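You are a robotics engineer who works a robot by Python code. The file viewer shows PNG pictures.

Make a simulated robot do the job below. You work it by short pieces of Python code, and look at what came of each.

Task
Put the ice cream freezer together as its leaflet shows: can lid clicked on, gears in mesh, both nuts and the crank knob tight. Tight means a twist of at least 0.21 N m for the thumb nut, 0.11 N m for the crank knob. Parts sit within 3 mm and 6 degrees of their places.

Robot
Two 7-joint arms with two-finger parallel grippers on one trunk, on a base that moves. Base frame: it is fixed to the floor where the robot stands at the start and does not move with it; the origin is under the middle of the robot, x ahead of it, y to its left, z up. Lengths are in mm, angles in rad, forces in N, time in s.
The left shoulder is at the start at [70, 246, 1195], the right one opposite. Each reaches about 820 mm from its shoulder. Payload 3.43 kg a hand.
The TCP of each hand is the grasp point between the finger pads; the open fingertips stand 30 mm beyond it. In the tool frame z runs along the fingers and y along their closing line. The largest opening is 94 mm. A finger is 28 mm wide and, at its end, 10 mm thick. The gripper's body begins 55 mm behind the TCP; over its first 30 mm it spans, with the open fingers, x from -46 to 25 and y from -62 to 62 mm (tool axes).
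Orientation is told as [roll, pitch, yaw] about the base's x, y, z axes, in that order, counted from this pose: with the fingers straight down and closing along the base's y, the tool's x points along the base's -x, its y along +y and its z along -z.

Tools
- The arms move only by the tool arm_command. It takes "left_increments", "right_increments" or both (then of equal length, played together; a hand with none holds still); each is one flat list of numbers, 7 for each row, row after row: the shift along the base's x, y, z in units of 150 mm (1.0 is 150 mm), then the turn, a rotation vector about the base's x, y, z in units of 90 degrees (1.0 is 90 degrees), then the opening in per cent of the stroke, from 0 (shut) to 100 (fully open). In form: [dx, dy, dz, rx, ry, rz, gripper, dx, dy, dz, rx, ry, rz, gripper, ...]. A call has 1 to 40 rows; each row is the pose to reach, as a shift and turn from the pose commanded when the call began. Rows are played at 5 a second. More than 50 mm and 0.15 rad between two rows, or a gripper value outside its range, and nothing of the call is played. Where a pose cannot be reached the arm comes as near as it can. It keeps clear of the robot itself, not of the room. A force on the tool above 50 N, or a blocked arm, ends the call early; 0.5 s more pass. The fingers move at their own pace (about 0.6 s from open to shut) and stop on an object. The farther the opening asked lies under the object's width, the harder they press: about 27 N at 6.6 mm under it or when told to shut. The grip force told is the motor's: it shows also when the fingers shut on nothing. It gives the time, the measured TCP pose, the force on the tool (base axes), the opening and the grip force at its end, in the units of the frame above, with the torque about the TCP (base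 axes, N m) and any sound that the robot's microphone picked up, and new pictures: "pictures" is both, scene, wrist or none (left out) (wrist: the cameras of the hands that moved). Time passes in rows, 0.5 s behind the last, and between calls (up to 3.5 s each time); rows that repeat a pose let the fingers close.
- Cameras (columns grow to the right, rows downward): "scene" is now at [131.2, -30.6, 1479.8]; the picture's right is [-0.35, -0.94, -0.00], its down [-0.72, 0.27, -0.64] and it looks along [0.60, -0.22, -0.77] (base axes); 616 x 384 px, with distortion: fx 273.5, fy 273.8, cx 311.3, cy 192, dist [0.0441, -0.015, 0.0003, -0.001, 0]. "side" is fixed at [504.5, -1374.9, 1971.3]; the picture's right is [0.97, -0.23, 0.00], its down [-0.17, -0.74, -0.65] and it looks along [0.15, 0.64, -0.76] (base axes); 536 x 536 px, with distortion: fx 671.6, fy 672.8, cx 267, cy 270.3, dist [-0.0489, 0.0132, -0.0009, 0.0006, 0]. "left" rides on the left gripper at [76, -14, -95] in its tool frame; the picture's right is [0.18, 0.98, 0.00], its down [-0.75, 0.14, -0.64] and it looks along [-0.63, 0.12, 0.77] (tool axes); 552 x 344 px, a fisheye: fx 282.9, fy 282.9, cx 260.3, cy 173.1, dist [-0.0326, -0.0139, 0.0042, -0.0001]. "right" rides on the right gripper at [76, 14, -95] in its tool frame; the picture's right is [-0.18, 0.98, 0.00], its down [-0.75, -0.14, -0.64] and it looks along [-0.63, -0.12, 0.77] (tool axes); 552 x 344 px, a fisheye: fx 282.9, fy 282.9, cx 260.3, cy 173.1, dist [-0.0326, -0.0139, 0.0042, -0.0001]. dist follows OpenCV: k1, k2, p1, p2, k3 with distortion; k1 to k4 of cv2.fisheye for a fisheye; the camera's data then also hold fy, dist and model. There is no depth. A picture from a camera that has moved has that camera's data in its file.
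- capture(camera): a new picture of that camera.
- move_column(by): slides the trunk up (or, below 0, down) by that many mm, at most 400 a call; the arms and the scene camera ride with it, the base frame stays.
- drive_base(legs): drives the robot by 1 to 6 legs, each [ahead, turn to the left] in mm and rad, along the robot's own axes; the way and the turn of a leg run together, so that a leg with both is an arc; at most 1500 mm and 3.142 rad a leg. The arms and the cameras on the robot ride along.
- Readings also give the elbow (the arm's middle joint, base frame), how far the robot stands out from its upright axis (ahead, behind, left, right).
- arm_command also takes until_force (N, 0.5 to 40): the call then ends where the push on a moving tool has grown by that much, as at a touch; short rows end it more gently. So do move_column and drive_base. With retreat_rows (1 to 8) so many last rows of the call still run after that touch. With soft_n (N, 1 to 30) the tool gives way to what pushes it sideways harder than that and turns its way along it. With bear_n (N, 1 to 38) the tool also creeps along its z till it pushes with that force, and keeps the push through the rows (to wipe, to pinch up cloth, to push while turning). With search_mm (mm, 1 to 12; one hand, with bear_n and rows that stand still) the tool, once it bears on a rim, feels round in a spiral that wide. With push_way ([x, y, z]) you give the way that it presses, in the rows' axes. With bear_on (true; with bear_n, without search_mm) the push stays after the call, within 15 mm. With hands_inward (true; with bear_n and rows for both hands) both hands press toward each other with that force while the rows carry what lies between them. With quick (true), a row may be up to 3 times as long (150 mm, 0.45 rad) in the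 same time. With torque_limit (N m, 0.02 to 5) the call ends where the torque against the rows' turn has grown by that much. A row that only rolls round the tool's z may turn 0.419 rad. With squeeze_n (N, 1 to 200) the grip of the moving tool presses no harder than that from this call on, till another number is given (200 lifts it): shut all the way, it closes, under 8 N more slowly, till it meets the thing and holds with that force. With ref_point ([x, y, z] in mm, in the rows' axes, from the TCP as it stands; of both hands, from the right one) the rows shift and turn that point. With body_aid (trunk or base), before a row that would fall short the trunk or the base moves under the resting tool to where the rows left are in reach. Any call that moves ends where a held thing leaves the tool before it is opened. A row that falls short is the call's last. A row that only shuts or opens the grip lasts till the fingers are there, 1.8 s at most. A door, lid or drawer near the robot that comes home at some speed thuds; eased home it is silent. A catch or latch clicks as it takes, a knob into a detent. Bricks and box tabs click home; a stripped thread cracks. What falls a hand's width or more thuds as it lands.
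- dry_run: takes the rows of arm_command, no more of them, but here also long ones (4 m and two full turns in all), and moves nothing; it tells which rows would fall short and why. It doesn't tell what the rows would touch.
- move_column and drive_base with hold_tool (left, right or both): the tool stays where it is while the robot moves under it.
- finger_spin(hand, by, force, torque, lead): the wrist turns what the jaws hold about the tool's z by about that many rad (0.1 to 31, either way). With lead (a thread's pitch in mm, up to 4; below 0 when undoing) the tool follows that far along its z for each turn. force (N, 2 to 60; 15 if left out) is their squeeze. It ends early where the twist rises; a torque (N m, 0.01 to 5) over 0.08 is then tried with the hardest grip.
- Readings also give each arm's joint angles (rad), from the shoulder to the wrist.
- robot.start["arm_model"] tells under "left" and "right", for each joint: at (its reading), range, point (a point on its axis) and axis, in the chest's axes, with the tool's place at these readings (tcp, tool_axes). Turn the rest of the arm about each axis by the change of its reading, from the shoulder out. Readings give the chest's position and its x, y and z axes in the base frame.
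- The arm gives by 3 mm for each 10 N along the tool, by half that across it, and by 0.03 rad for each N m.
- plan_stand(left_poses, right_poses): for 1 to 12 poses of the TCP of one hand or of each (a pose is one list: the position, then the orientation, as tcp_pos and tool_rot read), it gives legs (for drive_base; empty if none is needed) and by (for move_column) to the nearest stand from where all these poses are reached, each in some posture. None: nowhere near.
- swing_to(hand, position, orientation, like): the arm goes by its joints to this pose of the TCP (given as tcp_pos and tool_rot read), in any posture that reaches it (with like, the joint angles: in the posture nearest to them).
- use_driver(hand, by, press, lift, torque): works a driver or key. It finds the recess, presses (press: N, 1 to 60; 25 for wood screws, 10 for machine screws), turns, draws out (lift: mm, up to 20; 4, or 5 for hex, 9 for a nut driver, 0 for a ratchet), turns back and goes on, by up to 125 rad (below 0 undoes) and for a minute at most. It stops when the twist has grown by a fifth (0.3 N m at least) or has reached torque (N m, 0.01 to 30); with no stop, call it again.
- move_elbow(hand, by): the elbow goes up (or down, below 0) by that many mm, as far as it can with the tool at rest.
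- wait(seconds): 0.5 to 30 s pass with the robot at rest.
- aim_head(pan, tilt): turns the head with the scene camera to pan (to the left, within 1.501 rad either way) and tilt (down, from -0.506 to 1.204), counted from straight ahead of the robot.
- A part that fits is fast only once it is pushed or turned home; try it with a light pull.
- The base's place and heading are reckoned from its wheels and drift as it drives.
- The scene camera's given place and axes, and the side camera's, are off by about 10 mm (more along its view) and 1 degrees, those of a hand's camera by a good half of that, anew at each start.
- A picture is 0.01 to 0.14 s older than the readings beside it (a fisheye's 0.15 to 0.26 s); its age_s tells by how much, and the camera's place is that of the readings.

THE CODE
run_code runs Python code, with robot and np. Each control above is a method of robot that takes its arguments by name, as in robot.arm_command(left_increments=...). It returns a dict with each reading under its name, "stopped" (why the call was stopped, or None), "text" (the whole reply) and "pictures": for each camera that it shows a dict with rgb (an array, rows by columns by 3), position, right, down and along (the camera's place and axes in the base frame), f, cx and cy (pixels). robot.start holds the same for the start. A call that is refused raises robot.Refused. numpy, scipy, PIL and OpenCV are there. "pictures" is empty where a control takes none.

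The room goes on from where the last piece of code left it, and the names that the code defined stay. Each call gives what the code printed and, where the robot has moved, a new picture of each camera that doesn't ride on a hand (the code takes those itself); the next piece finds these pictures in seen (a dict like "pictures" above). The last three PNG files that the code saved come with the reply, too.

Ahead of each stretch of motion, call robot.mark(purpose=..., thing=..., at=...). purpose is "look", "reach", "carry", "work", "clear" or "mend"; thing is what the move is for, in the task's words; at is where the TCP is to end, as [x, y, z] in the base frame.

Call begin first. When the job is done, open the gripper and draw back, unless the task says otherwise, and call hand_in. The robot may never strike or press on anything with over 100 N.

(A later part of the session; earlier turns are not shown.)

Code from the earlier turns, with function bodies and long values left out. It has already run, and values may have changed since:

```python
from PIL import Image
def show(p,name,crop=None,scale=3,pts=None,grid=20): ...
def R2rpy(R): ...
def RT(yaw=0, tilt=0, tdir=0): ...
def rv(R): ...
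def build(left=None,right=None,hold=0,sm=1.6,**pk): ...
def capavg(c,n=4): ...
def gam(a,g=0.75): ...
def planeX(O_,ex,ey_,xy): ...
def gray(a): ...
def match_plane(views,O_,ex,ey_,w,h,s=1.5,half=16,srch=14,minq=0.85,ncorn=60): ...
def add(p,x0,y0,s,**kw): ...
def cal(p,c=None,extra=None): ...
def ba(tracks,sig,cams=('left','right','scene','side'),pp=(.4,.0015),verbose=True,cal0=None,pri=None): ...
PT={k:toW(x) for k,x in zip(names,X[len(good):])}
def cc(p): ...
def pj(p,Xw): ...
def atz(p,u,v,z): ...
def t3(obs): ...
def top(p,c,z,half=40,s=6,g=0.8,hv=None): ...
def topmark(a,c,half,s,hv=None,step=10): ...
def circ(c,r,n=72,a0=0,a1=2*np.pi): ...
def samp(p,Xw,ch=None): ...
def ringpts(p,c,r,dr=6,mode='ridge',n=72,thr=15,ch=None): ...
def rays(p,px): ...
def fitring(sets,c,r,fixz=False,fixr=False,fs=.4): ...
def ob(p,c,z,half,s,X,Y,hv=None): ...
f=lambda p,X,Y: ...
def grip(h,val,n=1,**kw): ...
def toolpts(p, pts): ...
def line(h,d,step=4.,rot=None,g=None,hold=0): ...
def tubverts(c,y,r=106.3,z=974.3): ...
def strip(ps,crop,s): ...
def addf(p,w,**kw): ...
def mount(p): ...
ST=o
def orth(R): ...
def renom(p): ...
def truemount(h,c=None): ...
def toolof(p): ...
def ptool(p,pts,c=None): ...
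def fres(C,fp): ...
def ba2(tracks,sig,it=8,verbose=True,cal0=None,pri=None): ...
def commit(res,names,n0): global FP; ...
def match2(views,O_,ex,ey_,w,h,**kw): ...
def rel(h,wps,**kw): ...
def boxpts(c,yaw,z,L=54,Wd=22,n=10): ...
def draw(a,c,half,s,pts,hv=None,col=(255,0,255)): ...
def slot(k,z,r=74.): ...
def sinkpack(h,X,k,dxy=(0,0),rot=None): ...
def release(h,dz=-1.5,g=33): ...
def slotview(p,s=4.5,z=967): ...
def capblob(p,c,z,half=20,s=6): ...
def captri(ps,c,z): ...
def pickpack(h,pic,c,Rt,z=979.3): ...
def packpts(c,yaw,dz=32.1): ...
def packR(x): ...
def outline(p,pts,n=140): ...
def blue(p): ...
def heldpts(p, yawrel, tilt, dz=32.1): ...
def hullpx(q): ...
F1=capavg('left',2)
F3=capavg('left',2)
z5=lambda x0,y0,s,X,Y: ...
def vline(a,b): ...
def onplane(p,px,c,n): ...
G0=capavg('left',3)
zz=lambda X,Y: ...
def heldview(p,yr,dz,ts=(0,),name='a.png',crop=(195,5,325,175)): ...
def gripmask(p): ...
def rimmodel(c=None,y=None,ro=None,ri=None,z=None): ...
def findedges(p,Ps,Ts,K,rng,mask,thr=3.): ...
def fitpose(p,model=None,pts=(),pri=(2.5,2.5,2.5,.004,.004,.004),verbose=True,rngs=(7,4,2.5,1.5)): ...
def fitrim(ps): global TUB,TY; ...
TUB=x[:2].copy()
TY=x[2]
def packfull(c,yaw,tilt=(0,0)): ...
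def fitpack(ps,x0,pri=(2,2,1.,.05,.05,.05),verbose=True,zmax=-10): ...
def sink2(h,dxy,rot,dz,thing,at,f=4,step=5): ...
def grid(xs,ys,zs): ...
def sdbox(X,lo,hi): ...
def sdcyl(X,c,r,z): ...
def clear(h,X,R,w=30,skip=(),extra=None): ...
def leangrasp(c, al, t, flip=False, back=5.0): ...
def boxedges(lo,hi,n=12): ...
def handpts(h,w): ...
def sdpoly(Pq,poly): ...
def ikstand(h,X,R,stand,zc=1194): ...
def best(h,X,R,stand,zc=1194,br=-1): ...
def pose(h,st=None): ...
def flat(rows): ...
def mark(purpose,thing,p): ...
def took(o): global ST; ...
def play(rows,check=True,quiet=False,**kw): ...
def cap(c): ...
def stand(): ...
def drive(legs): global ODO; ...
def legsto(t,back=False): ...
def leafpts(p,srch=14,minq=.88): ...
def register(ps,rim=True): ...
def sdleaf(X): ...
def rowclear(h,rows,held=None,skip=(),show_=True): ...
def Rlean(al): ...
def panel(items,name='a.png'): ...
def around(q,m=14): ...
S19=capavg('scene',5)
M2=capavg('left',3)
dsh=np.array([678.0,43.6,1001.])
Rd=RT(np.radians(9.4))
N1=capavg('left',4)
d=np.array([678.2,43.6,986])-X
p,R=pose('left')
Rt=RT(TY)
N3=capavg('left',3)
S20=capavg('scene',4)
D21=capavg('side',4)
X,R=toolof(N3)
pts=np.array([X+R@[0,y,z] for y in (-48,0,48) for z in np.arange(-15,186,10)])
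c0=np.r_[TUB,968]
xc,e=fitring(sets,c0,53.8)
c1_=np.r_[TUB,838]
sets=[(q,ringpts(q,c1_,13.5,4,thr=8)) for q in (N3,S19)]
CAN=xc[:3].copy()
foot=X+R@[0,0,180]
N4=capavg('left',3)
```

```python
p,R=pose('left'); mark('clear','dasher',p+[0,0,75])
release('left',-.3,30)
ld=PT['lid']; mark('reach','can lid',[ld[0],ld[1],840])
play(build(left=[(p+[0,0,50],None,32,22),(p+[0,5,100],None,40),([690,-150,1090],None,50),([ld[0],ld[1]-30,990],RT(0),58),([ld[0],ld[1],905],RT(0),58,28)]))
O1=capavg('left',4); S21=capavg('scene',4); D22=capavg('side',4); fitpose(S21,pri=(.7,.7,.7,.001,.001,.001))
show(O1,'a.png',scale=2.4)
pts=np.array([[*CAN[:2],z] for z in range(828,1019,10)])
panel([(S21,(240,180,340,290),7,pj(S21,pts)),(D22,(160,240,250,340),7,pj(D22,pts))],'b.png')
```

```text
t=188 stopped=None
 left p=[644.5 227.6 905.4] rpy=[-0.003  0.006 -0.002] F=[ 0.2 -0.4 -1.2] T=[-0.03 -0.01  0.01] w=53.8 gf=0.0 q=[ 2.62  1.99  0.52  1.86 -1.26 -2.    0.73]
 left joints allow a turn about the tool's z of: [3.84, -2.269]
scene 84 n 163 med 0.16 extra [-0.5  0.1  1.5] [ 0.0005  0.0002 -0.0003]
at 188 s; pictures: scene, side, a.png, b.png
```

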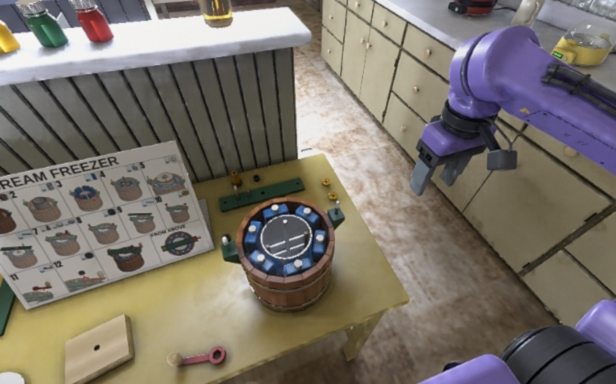

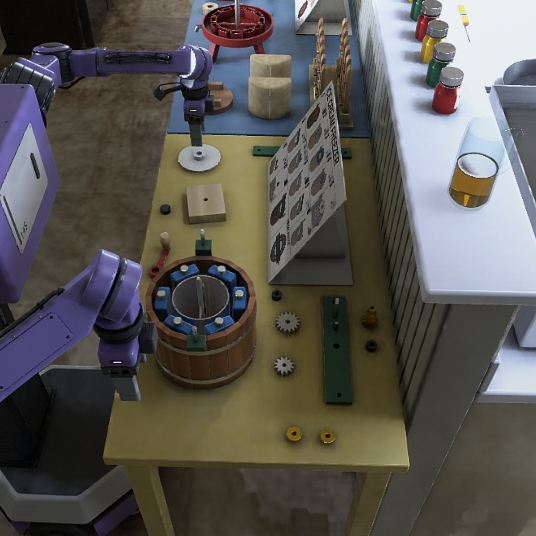

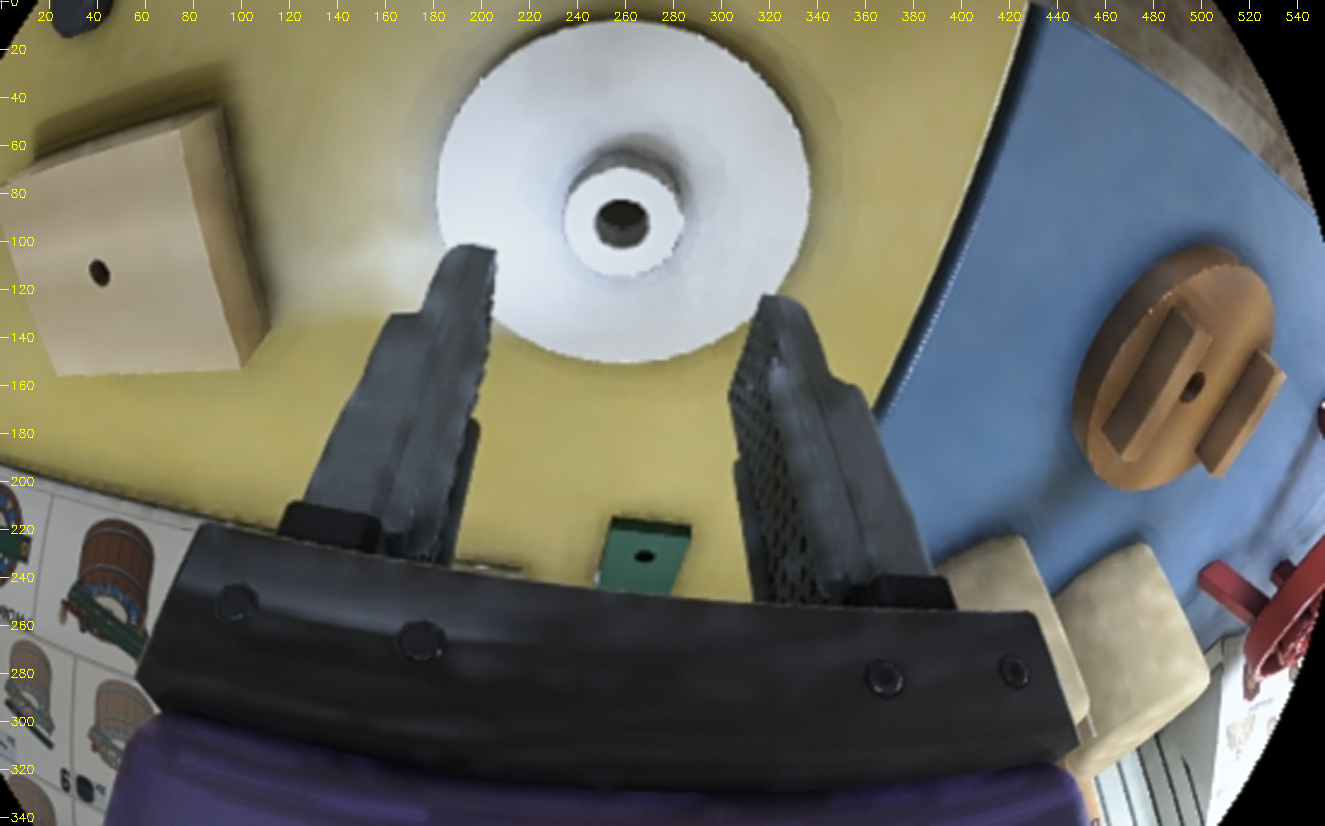

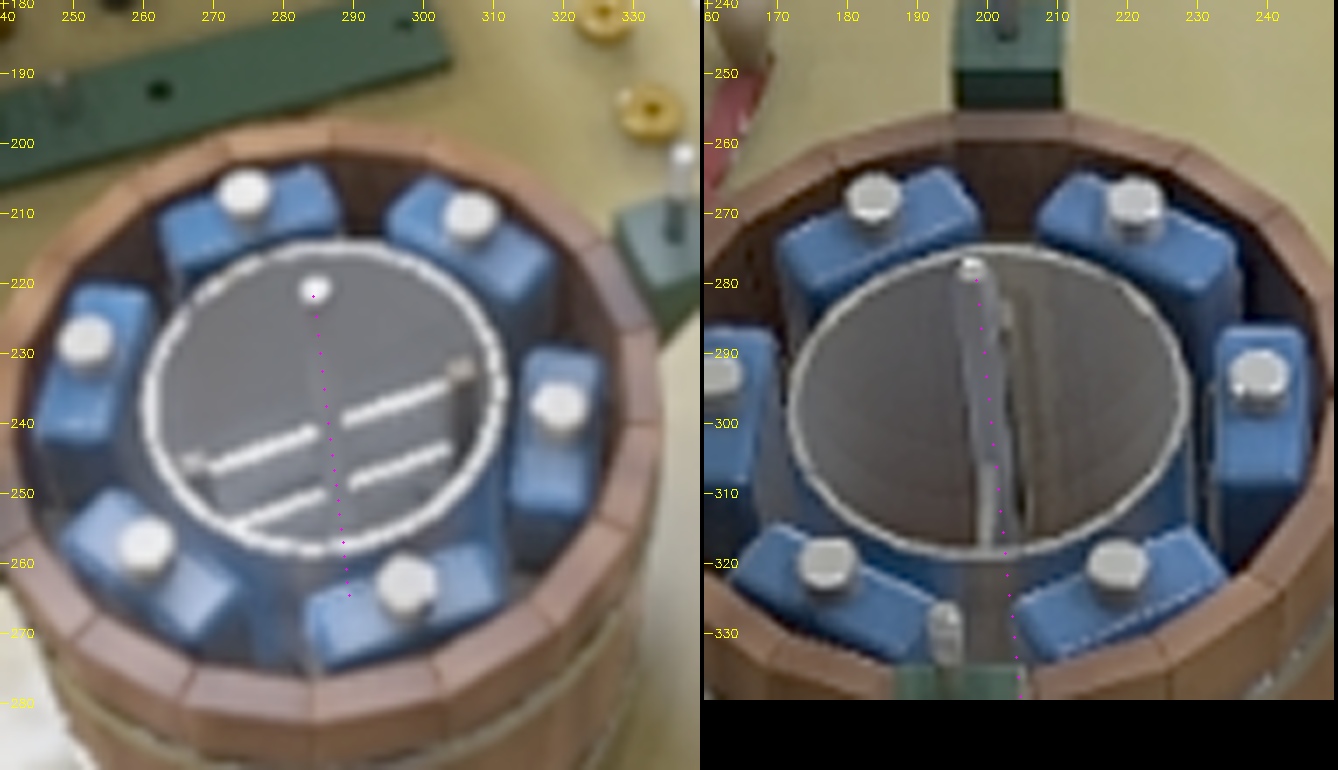

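```python
DT,e=t3([(S21,*z5(240,180,7,315,288)),(D22,*z5(160,240,7,972-704,265))]); print('dasher top',DT,e)
def multiring(ps,c,r,mode,thr=6,dr=3,**kw):
    c=np.array(c,float)
    for d in (dr,1.5):
        sets=[(q,ringpts(q,c,r,d,mode=mode,thr=thr)) for q in ps]; x,e=fitring(sets,c,r,**kw); c=x[:3]; r=x[3]
    print(x,e,[len(s[1]) for s in sets]); return x
print('hole');h_=multiring([O1,M2,G0,F1],ld,7,'up')
print('hub');b_=multiring([O1,M2,G0,F1],h_[:3],15.5,'down',thr=3)
print('disc');d_=multiring([O1,M2,G0,F1,D22],[*h_[:2],810],55,'down',thr=5,dr=4)
Image.fromarray(draw(topmark(top(O1,h_,h_[2],30,12),h_,30,12,step=5),h_,30,12,np.vstack([circ(h_,h_[3]),circ(h_,b_[3])]))).save('a.png')
panel([(D22,(170,135,230,180),12,None),(F3,(520,135,552,200),8,None),(N4,(530,115,552,170),8,None)],'b.png')
```

```text
dasher top [ 713.3 -382.6 1024. ] [0.4, 0.4]
hole
[643.07 227.97 822.09   7.34] 0.32 [72, 72, 72, 52]
hub
[642.95 228.16 821.69  16.74] 0.31 [71, 70, 49, 44]
disc
[643.02 228.27 808.51  56.96] 0.44 [67, 72, 40, 49, 50]
at 188 s; pictures: a.png, b.png
```

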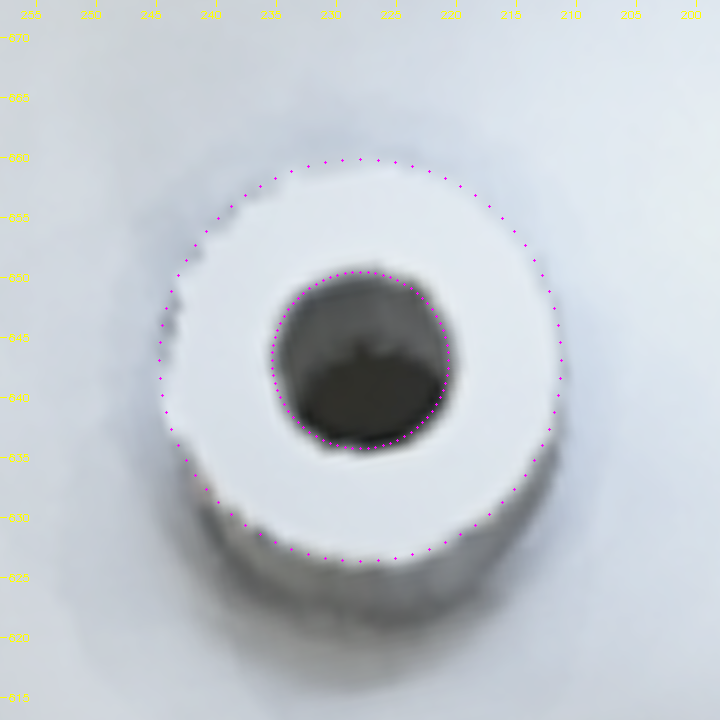

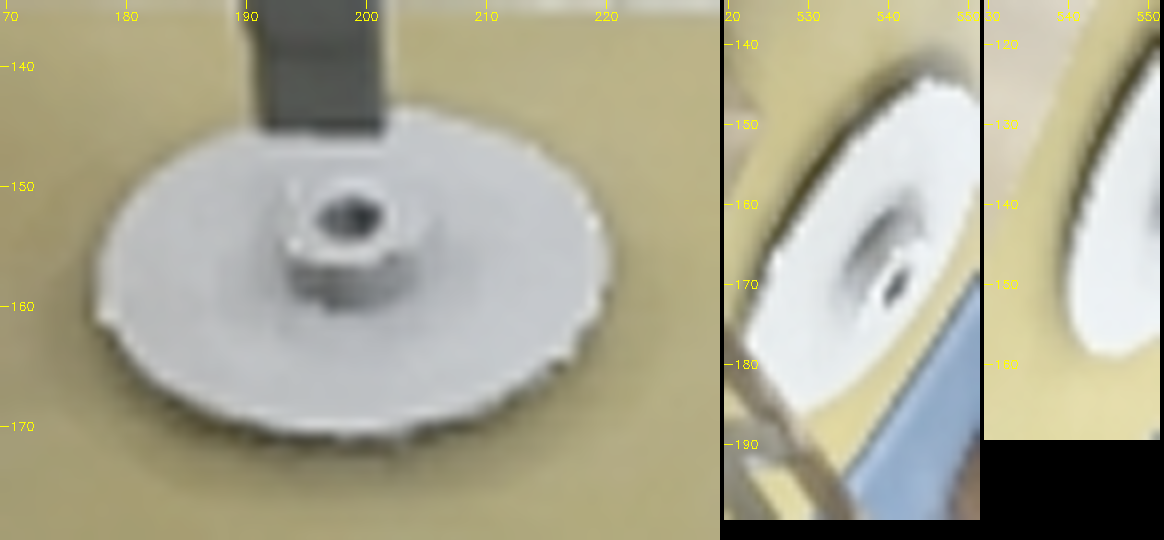

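```python
LID=np.array([643.0,228.1,822.]); 
xo,e=fitring([(O1,ringpts(O1,LID,7.3,2,mode='up',thr=6))],LID,7.3,fixz=True); X,R=toolof(O1); print(xo,X)
d=np.r_[xo[:2],843.5]-X
mark('reach','can lid',[*LID[:2],840])
play(rel('left',[(d,RT(0),50,22)]),quiet=True)
play(line('left',[0,0,-8],2),until_force=2.5)
grip('left',0); assert 28<ST['left_gripper_width']<36
O2=capavg('left',3); X,R=toolof(O2)
xo,e=fitring([(O2,ringpts(O2,LID,7.3,3,mode='up',thr=6))],LID,7.3,fixr=True); xd,e2=fitring([(O2,ringpts(O2,LID-[0,0,13.5],57,3,mode='down',thr=6))],LID-[0,0,13.5],57,fixr=True); print('hole in tool',R.T@(xo[:3]-X),e,'disc',R.T@(xd[:3]-X),e2)
show(O2,'a.png',scale=2.4,pts=ptool(O2,np.vstack([circ([0,0,17.5],7.3,24),circ([0,0,31],57)])))
```

```text
[642.96 227.68 822.     7.65] [644.01304738 227.76416993 905.18942967]
t=191 stopped=stopped in row 4 (left hand): the force on the tool changed by as much as was asked; the commanded pose now lies on the row's line, as far along as the tool got
 left p=[643.3 228.1 841.4] rpy=[ 0.    -0.001 -0.003] F=[ 0.8 -0.4  0.3] T=[-0.02  0.03 -0.02] w=46.7 gf=0.0 q=[ 2.65  2.02  0.34  1.79 -1.45 -1.78  0.6 ]
 left joints allow a turn about the tool's z of: [3.491, -2.443] | stopped in row 4 (left hand): the force on the tool changed by as much as was asked; the commanded pose now lies on the row's line, as far along as the tool got
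t=192 stopped=None
 left p=[643.3 228.  841.5] rpy=[ 0.    -0.001 -0.003] F=[-0.6 -0.4  0.6] T=[-0.01  0.01 -0.03] w=33.0 gf=26.2 q=[ 2.65  2.02  0.34  1.79 -1.45 -1.78  0.6 ]
 left joints allow a turn about the tool's z of: [3.491, -2.443] | left_mean force: [-0.22, 0.05, 0.46] | right_mean force: [-0.01, -0.02, 0.07]
hole in tool [ 1.70651274 -0.69478798 14.25534958] 0.18 disc [-1.58868239  0.13480438 32.59302571] 0.22
at 192 s; pictures: scene, side, a.png
```

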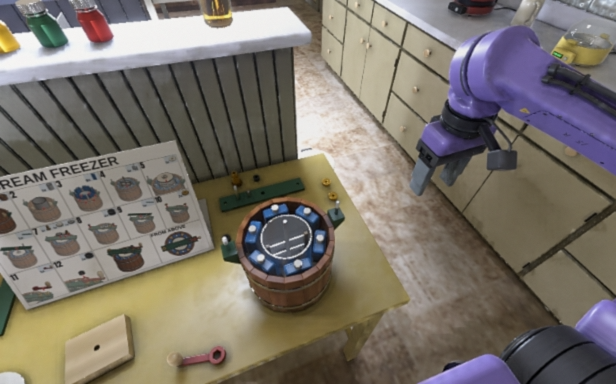

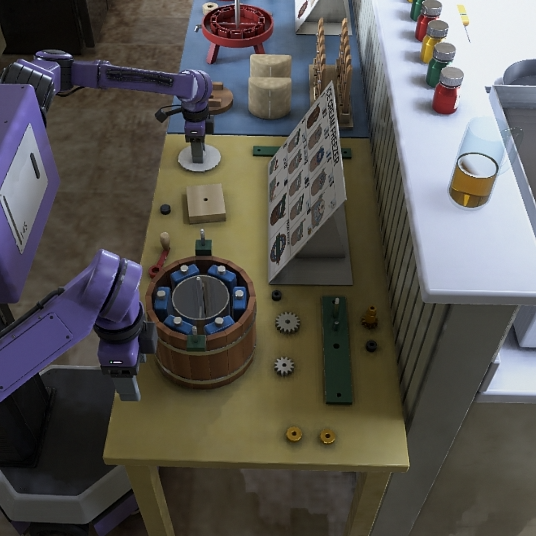

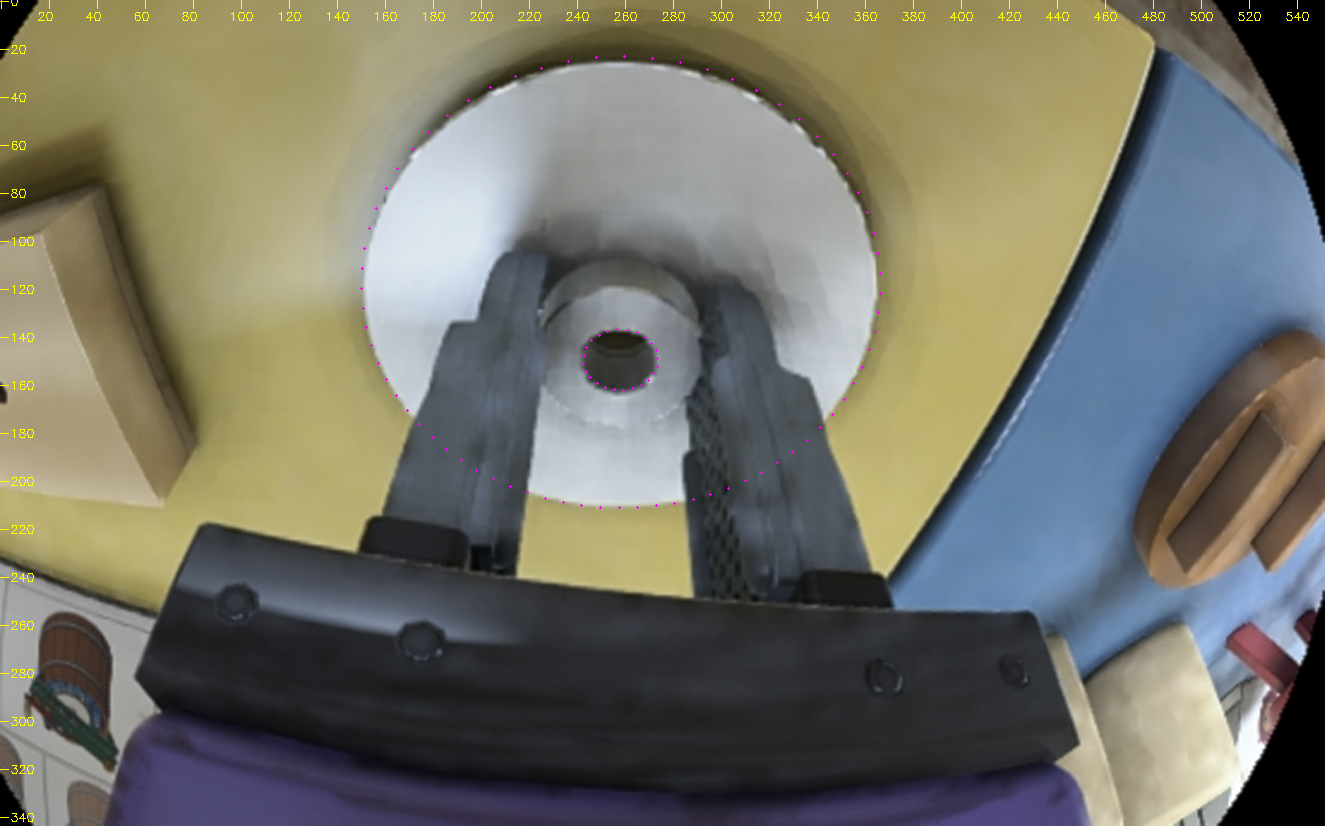

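```python
p,R=pose('left'); mark('carry','can lid',np.r_[CAN[:2],1002])
play(build(left=[(p+[0,0,40],None,0,25),([655,150,1040],None,0),([705,-150,1110],None,0),([DT[0],DT[1]+10,1110],RT(0),0,36),([DT[0],DT[1],1076],None,0,18)],hold=1))
O3=capavg('left',3); fitpose(O3,pri=(1.5,1.5,1.5,.002,.002,.002)); S22=capavg('scene',4); fitpose(S22,pri=(.7,.7,.7,.001,.001,.001)); D23=capavg('side',4)
X,R=toolof(O3); c=X+R@[0,0,31]
print('disc');d_=multiring([S22,D23],c,56.5,'down',thr=5,dr=3); multiring([O3],c,56.5,'down',thr=5,dr=3,fixz=True); print(c,DT)
show(O3,'a.png',scale=2.4,pts=np.vstack([ptool(O3,np.vstack([circ([0,0,17.5],7.3,24),circ([0,0,31],57)])),pj(O3,rimmodel()[0])]))
```

```text
t=197 stopped=None
 left p=[ 713.8 -382.6 1075.2] rpy=[ 0.005 -0.005  0.006] F=[-0.5 -0.2 -0.6] T=[ 0.03 -0.01  0.01] w=33.0 gf=26.7 q=[ 2.18 -0.03  1.14  1.45 -0.44 -1.52  1.69]
 left joints allow a turn about the tool's z of: [5.585, -1.571]
left 87 n 78 med 0.18 extra [ 1.1 -0.1 -1.5] [ 0.0001  0.0022 -0.0025] tool [ 712.1 -382.3 1076.1] shift [-1.2  0.6  1.1] [ 0.005 -0.005  0.003]
scene 88 n 144 med 0.12 extra [-0.7  0.2  1.9] [ 0.0006  0.0001 -0.0002] 
disc
[ 713.66 -382.9  1043.26   57.07] 0.38 [39, 41]
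[ 713.   -382.04 1045.12   56.54] 0.16 [57]
[ 712.2419701  -382.12143808 1045.12111229] [ 713.3 -382.6 1024. ]
at 197 s; pictures: scene, side, a.png
```

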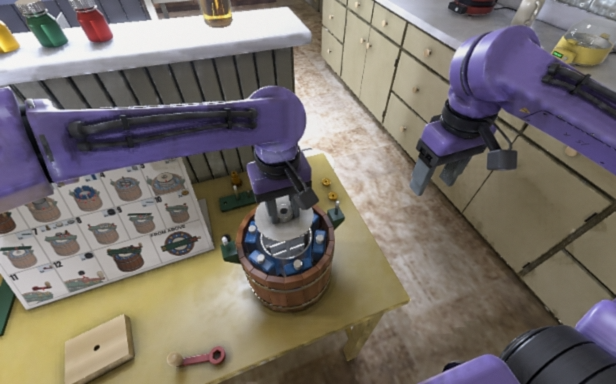

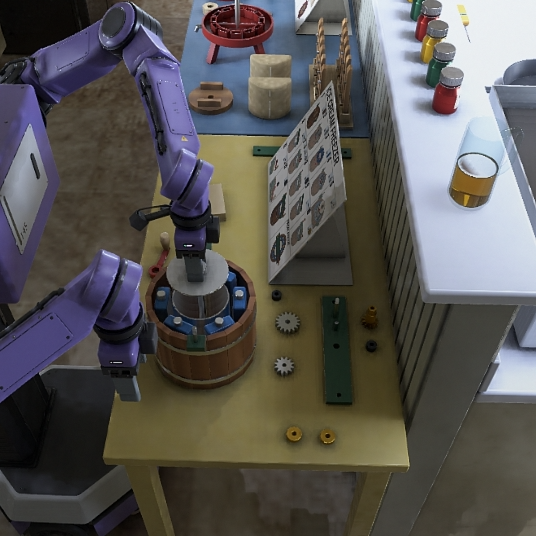

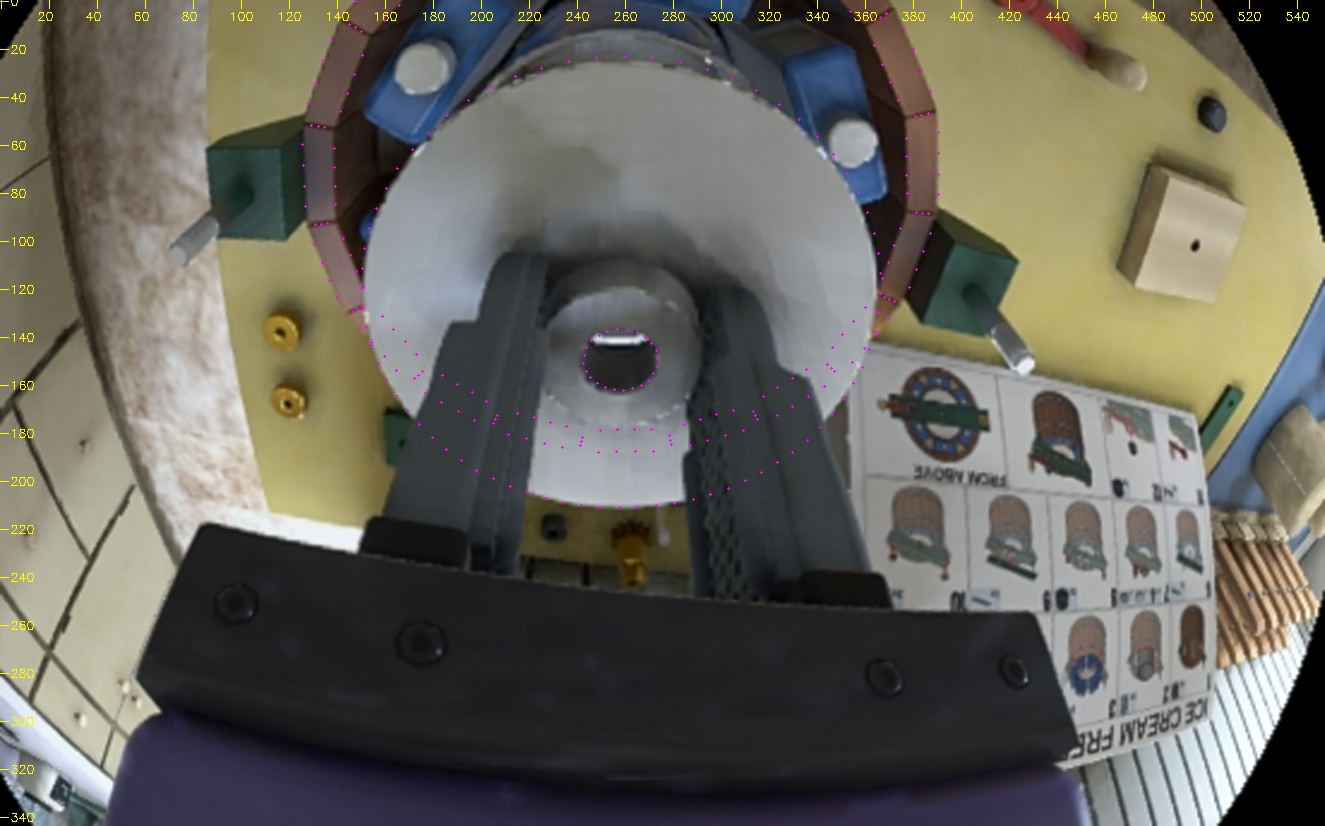

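```python
import inspect
pl=cap('left'); ps=cap('scene')
show(pl,'a.png',None,2); show(ps,'b.png',None,2)
print(toolof(pl), pose('left'))
```

```text
(array([ 713.24392852, -382.89603159, 1075.01657147]), array([[-0.99996974, -0.00615159,  0.00476133],
       [-0.00612612,  0.99996694,  0.0053463 ],
       [-0.00479406,  0.00531697, -0.99997437]])) (array([ 713.82529462, -382.57613636, 1075.2       ]), array([[-0.99996737, -0.00636987,  0.00496809],
       [-0.00634487,  0.99996721,  0.0050316 ],
       [-0.00499998,  0.00499992, -0.999975  ]]))
at 197 s; pictures: a.png, b.png
```

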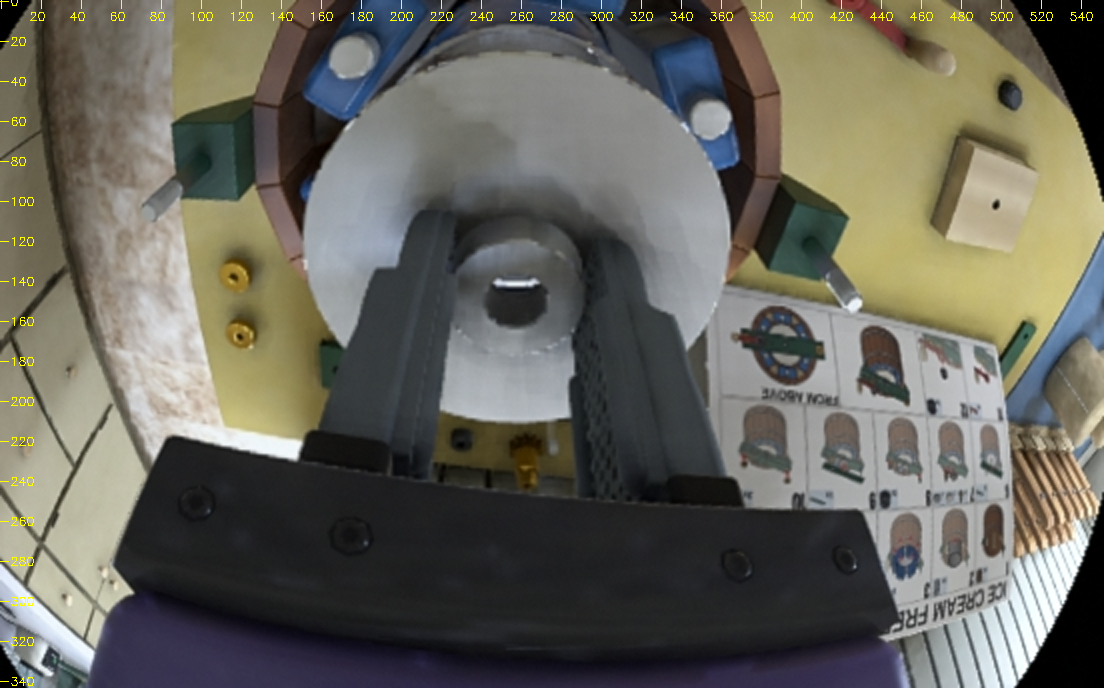

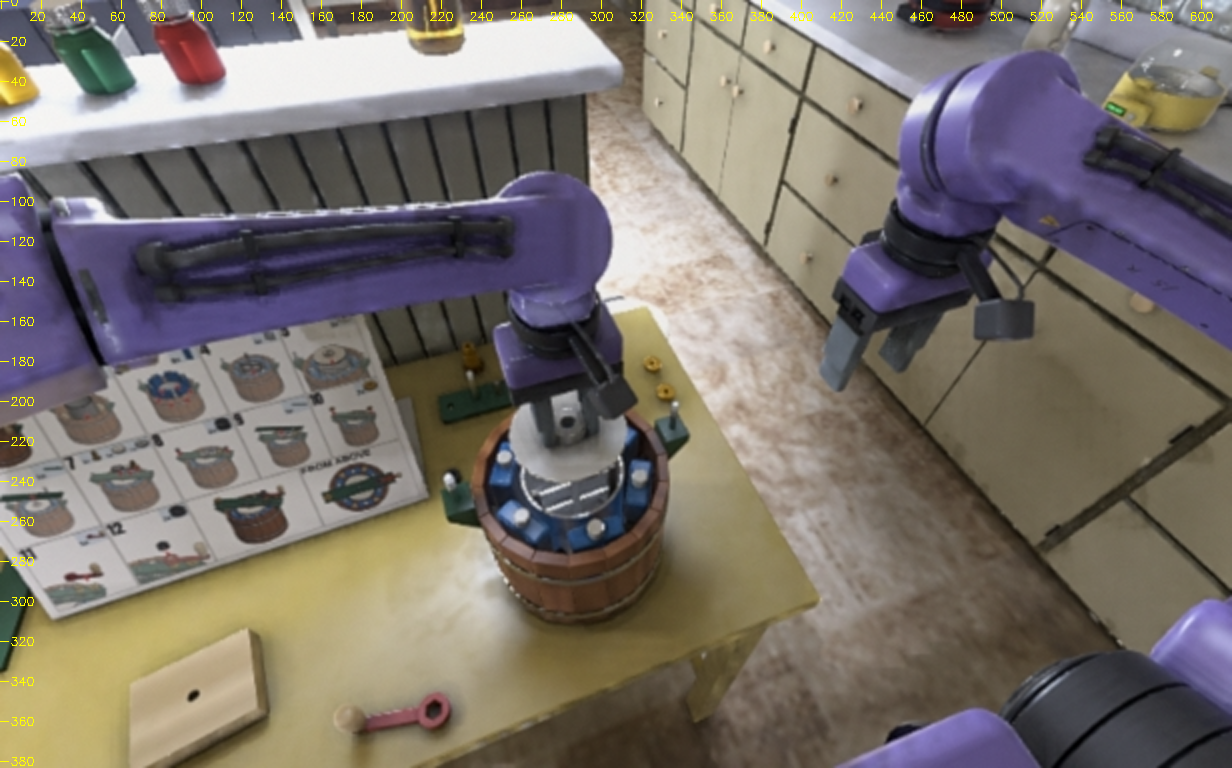

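```python
o=sink2('left',(0.0,0.2),np.array([-.004,.004,0]),-78,'can lid',(714.3,-382.4,1002),f=4,step=5)
pl=cap('left'); fitpose(pl); ps=cap('scene')
panel([(pl,(130,0,400,240),3,None),(ps,(230,170,350,290),5,None)],'a.png')
```

```text
t=201 stopped=stopped in row 16 (left hand): the force on the tool changed by as much as was asked; the commanded pose now lies on the row's line, as far along as the tool got
 left p=[ 712.4 -383.6 1011. ] rpy=[-0.005 -0.002  0.006] F=[0.3 0.1 0.5] T=[-0.03  0.02  0.01] w=32.9 gf=27.2 q=[ 2.09 -0.06  1.07  1.49 -0.57 -1.36  1.66]
 left joints allow a turn about the tool's z of: [5.411, -1.571] | stopped in row 16 (left hand): the force on the tool changed by as much as was asked; the commanded pose now lies on the row's line, as far along as the tool got
left 92 n 91 med 0.17 extra [ 1.6 -1.5 -0.8] [ 0.0017  0.0054 -0.0042] tool [ 710.8 -382.9 1010.5] shift [-1.7  0.6 -0.2] [-0.007 -0.004 -0.   ]
at 201 s; pictures: scene, side, a.png
```

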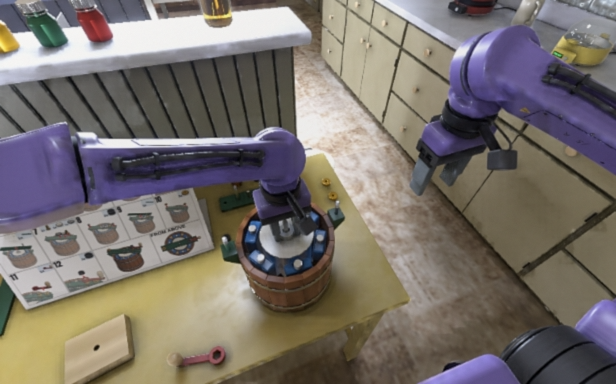

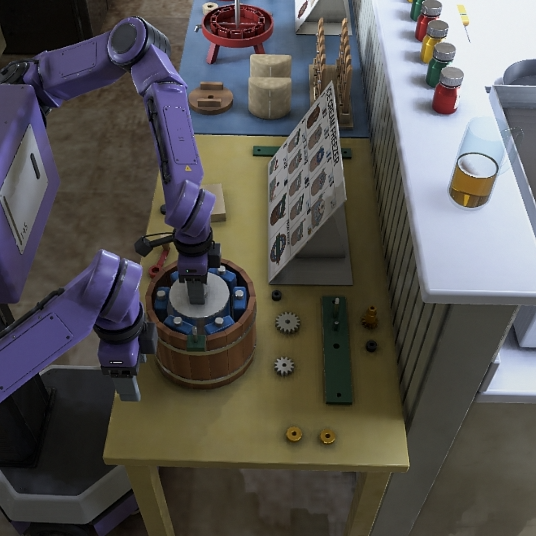

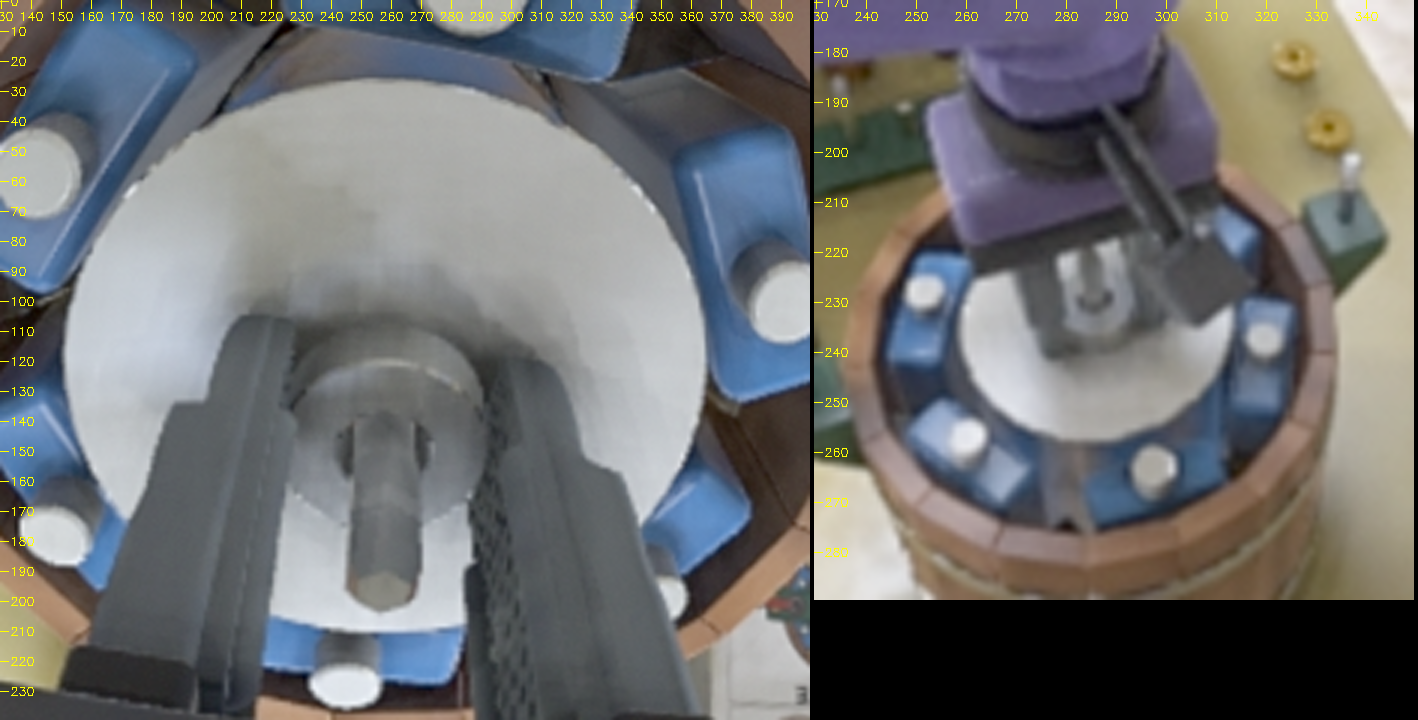

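```python
ps=capavg('scene',4); pl=capavg('left',3); pd=capavg('side',4)
fitpose(ps,pri=(.7,.7,.7,.001,.001,.001)); fitpose(pl,pri=(1.5,1.5,1.5,.002,.002,.002))
X,R=toolof(pl); print(X,R2rpy(R))
zt=X[2]-30
for q in (ps,pl,pd):
    x=multiring([q],(712.5,-383,zt),57,'down',thr=6,dr=4,fixz=True)
x=multiring([ps,pl,pd],(712.5,-383,zt),57,'down',thr=6,dr=4)
c=(714.3,-382.4)
ims=[]
for q in (ps,pl,pd):
    a=top(q,c,zt,80,3); topmark(a,c,80,3,step=20); draw(a,c,80,3,circ((714.3,-382.4,zt),57)); ims.append(a)
Image.fromarray(np.hstack(ims)).save('a.png')
panel([(pd,(160,260,240,340),8,None),(ps,(250,210,320,270),10,None)],'b.png')
```

```text
scene 94 n 149 med 0.14 extra [-0.6  0.1  0.9] [ 0.0002  0.0001 -0.0005] 
left 95 n 91 med 0.19 extra [ 1.5 -1.3 -0.8] [ 0.0007  0.0051 -0.0044] tool [ 710.9 -382.9 1010.5] shift [-1.6  0.6 -0.2] [-0.007 -0.003 -0.   ]
[ 710.89355184 -382.91491288 1010.53213322] [-0.0068389  -0.00275835 -0.00013514]
[ 711.7  -383.23  980.53   57.11] 0.25 [41]
[ 710.84 -383.37  980.53   55.8 ] 0.15 [57]
[ 712.56 -385.09  980.53   56.76] 0.28 [58]
[ 712.3  -383.2   978.27   56.88] 0.24 [41, 57, 58]
at 201 s; pictures: a.png, b.png
```

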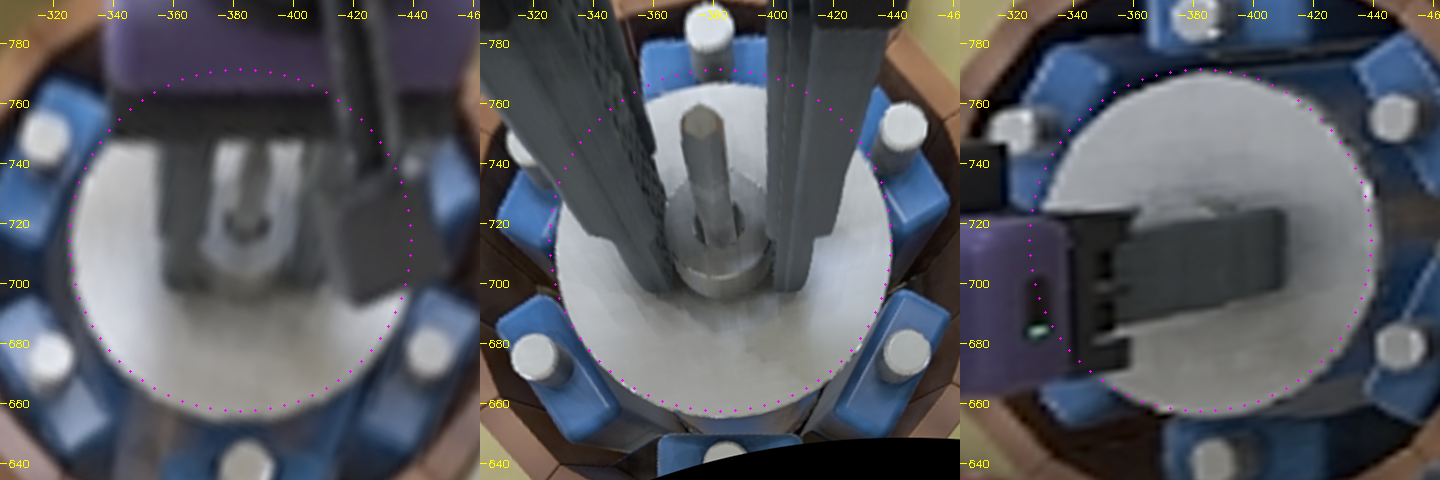

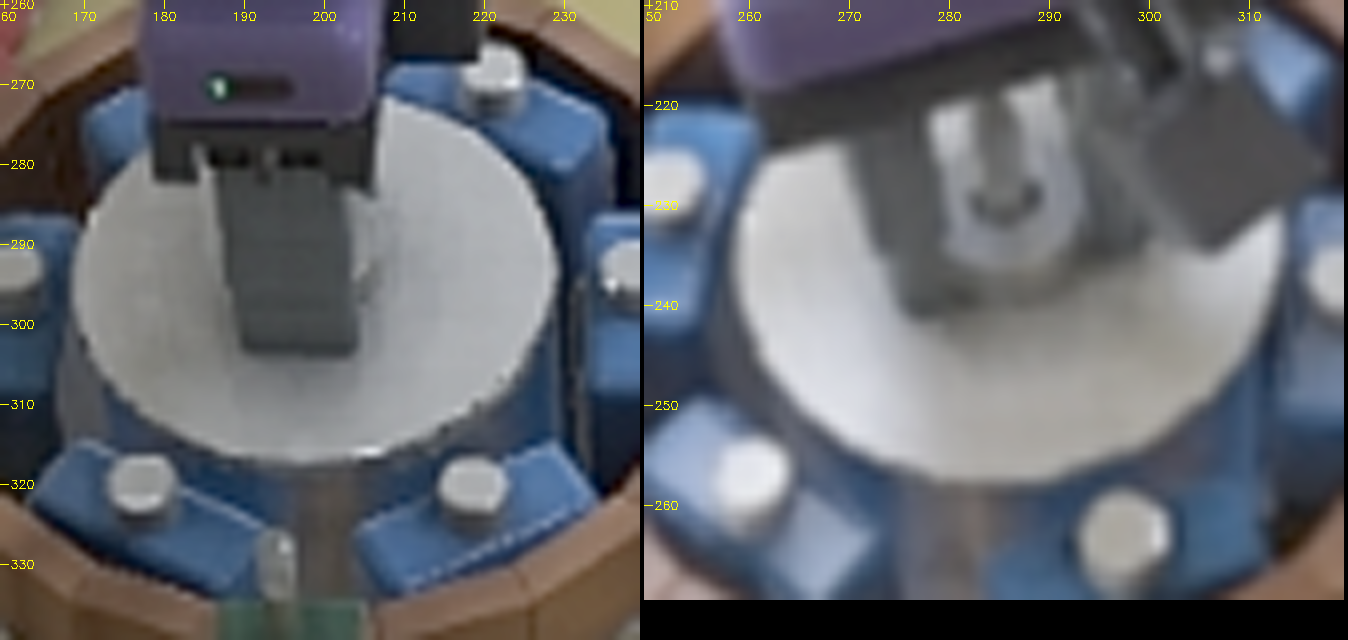

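```python
mark('carry','can lid',(714.3,-382.4,1002))
r=np.array([[1.9,.8,0,.004,.002,0,0]]*2+[[1.9,.8,-z,.004,.002,0,0] for z in (2,4,6,8,10,12,14)],float)
o=play({'left':r},until_force=6)
ps=capavg('scene',3); pl=capavg('left',2); pd=capavg('side',3)
fitpose(ps,pri=(.7,.7,.7,.001,.001,.001)); fitpose(pl,pri=(1.5,1.5,1.5,.002,.002,.002))
X,R=toolof(pl)
x=multiring([ps,pl,pd],(714,-382.5,X[2]-32),57,'down',thr=6,dr=4)
panel([(pd,(160,260,240,340),7,None),(ps,(250,210,320,270),8,None)],'b.png')
```

```text
t=203 stopped=stopped in row 8 (left hand): the force on the tool changed by as much as was asked; the commanded pose now lies on the row's line, as far along as the tool got
 left p=[ 714.  -383.5 1005.3] rpy=[ 0.001 -0.006  0.005] F=[0.1 0.4 1.2] T=[-0.02 -0.07  0.01] w=32.7 gf=26.9 q=[ 2.09 -0.07  1.05  1.48 -0.57 -1.35  1.66]
 left joints allow a turn about the tool's z of: [5.411, -1.571] | stopped in row 8 (left hand): the force on the tool changed by as much as was asked; the commanded pose now lies on the row's line, as far along as the tool got
scene 97 n 148 med 0.14 extra [-0.6  0.1  1. ] [ 0.0003  0.0001 -0.0005] 
left 98 n 91 med 0.17 extra [ 1.8 -0.4 -1. ] [ 0.003   0.0031 -0.0028] tool [ 712.6 -382.6 1005.4] shift [-1.   1.2  0.7] [ 0.001 -0.008  0.002]
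[ 714.32 -382.59  973.27   56.88] 0.25 [42, 56, 62]
at 203 s; pictures: scene, side, b.png
```

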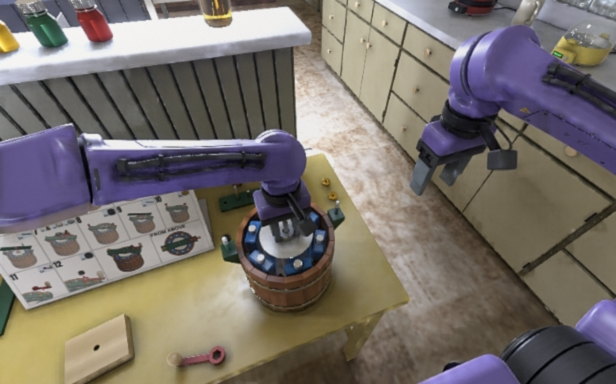

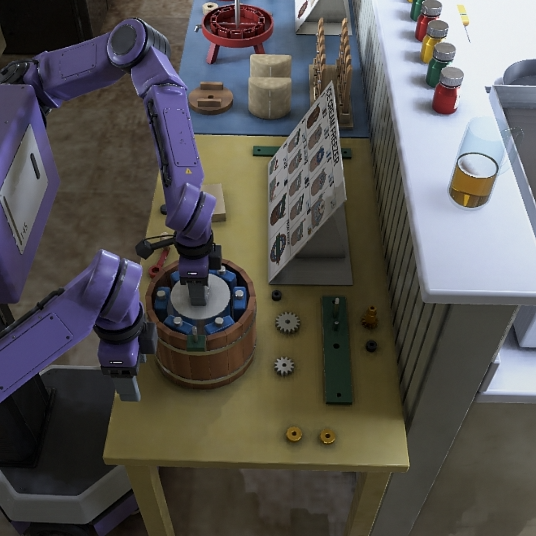

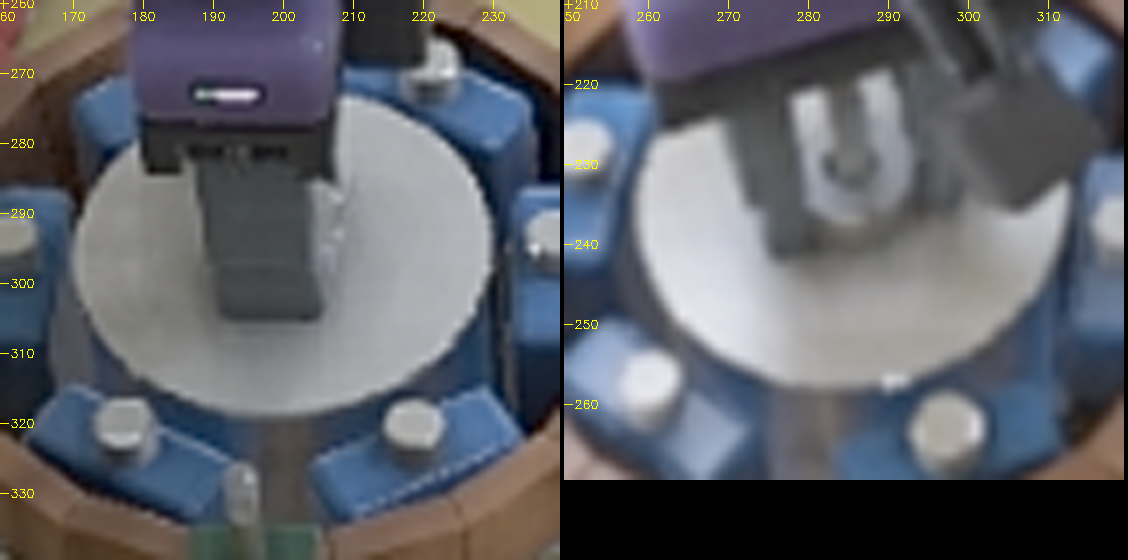

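```python
mark('work','can lid',(714.3,-382.4,1002))
o=play(line('left',(0,0,-15),step=2),until_force=30)
print(o['text'][-600:])
ps=capavg('scene',3); pl=capavg('left',2); pd=capavg('side',3)
fitpose(ps,pri=(.7,.7,.7,.001,.001,.001)); fitpose(pl,pri=(1.5,1.5,1.5,.002,.002,.002))
X,R=toolof(pl)
x=multiring([ps,pl,pd],(714,-382.5,X[2]-32),57,'down',thr=6,dr=4)
```

```text
t=205 stopped=None
 left p=[ 714.4 -382.4 1004.3] rpy=[ 0.    -0.006  0.005] F=[ 0.6  0.9 28.3] T=[ 0.04  0.05 -0.07] w=32.7 gf=26.4 q=[ 2.08 -0.08  1.04  1.47 -0.57 -1.34  1.65]
 left joints allow a turn about the tool's z of: [5.411, -1.571] | heard: snap
ight_ft_force: [-0.3, -0.3, -0.4]
right_ft_torque: [-0.03, 0.03, -0.02]
right_gripper_width: 56.2
right_gripper_force: 0.1
right_joint angles: [2.698, 1.492, 0.824, 2.154, -0.431, -2.334, 1.515]
right_elbow: [156.5, -896.1, 1222.7]
left joints allow a turn about the tool's z of: [5.411, -1.571]
trunk travel left (down, up): [-770.0, 70.0]
robot x, y, heading: [186.7, -350.0, -0.254]
stands out: [496.0, 272.0, 309.0, 601.0]
chest position: [185.1, -350.0, 1190.1]
chest axes: [[0.9676, -0.2526, 0.0025], [0.2526, 0.9676, -0.0008], [-0.0022, 0.0014, 1.0]]
head pan, tilt: [-0.36, 0.876]
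heard: snap
scene 100 n 150 med 0.13 extra [-0.7  0.1  0.6] [ 0.0003  0.0002 -0.0004] 
left 101 n 91 med 0.13 extra [ 1.  -1.2 -0.6] [ 0.0009  0.0025 -0.0029] tool [ 712.4 -382.3 1004.1] shift [-1.3  0.5 -0.3] [ 0.    -0.007  0.002]
[ 714.09 -382.26  972.05   56.94] 0.28 [41, 56, 60]
at 205 s; pictures: scene, side
```

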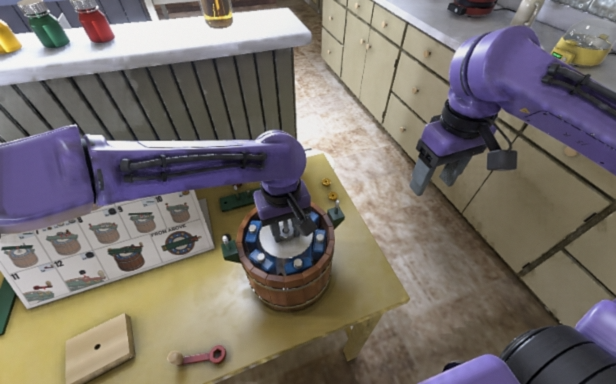

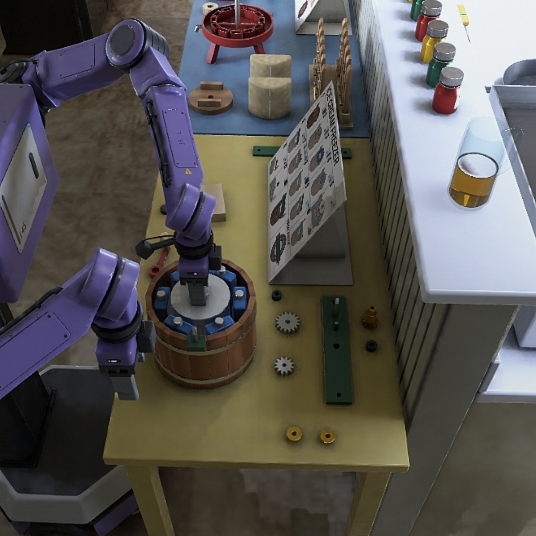

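```python
mark('work','can lid',(714.3,-382.4,1005))
r=np.array([[0,0,z,0,0,0,0] for z in (5,10,13,15,16,16,16,16)],float)
o=play({'left':r},check=False)
print([l for l in o['text'].split('\n') if 'mean' in l])
ps=capavg('scene',3); pl=capavg('left',2); pd=capavg('side',3)
fitpose(ps,pri=(.7,.7,.7,.001,.001,.001)); fitpose(pl,pri=(1.5,1.5,1.5,.002,.002,.002))
X,R=toolof(pl)
x=multiring([ps,pl,pd],(714,-382.5,X[2]-32),57,'down',thr=6,dr=4)
```

```text
t=206 stopped=None
 left p=[ 714.3 -381.8 1004. ] rpy=[0.001 0.001 0.003] F=[-0.8  0.4 -5.5] T=[-0.03 -0.07 -0.02] w=32.7 gf=27.1 q=[ 2.09 -0.07  1.04  1.48 -0.56 -1.34  1.64]
 left joints allow a turn about the tool's z of: [5.411, -1.571] | left_mean force: [0.24, 0.14, -5.18] | right_mean force: [0.12, 0.03, -0.08]
['left_mean force: [0.24, 0.14, -5.18]', 'right_mean force: [0.12, 0.03, -0.08]']
scene 103 n 150 med 0.14 extra [-0.5  0.1  1. ] [ 0.0004  0.0002 -0.0004] 
left 104 n 92 med 0.19 extra [ 1.2 -1.3 -1. ] [ 0.0015  0.0024 -0.0017] tool [ 713.1 -381.6 1004.3] shift [-1.6  0.6  0.1] [ 0.001 -0.001  0.001]
[ 714.6  -381.6   972.32   56.92] 0.25 [42, 56, 62]
at 207 s; pictures: scene, side
```

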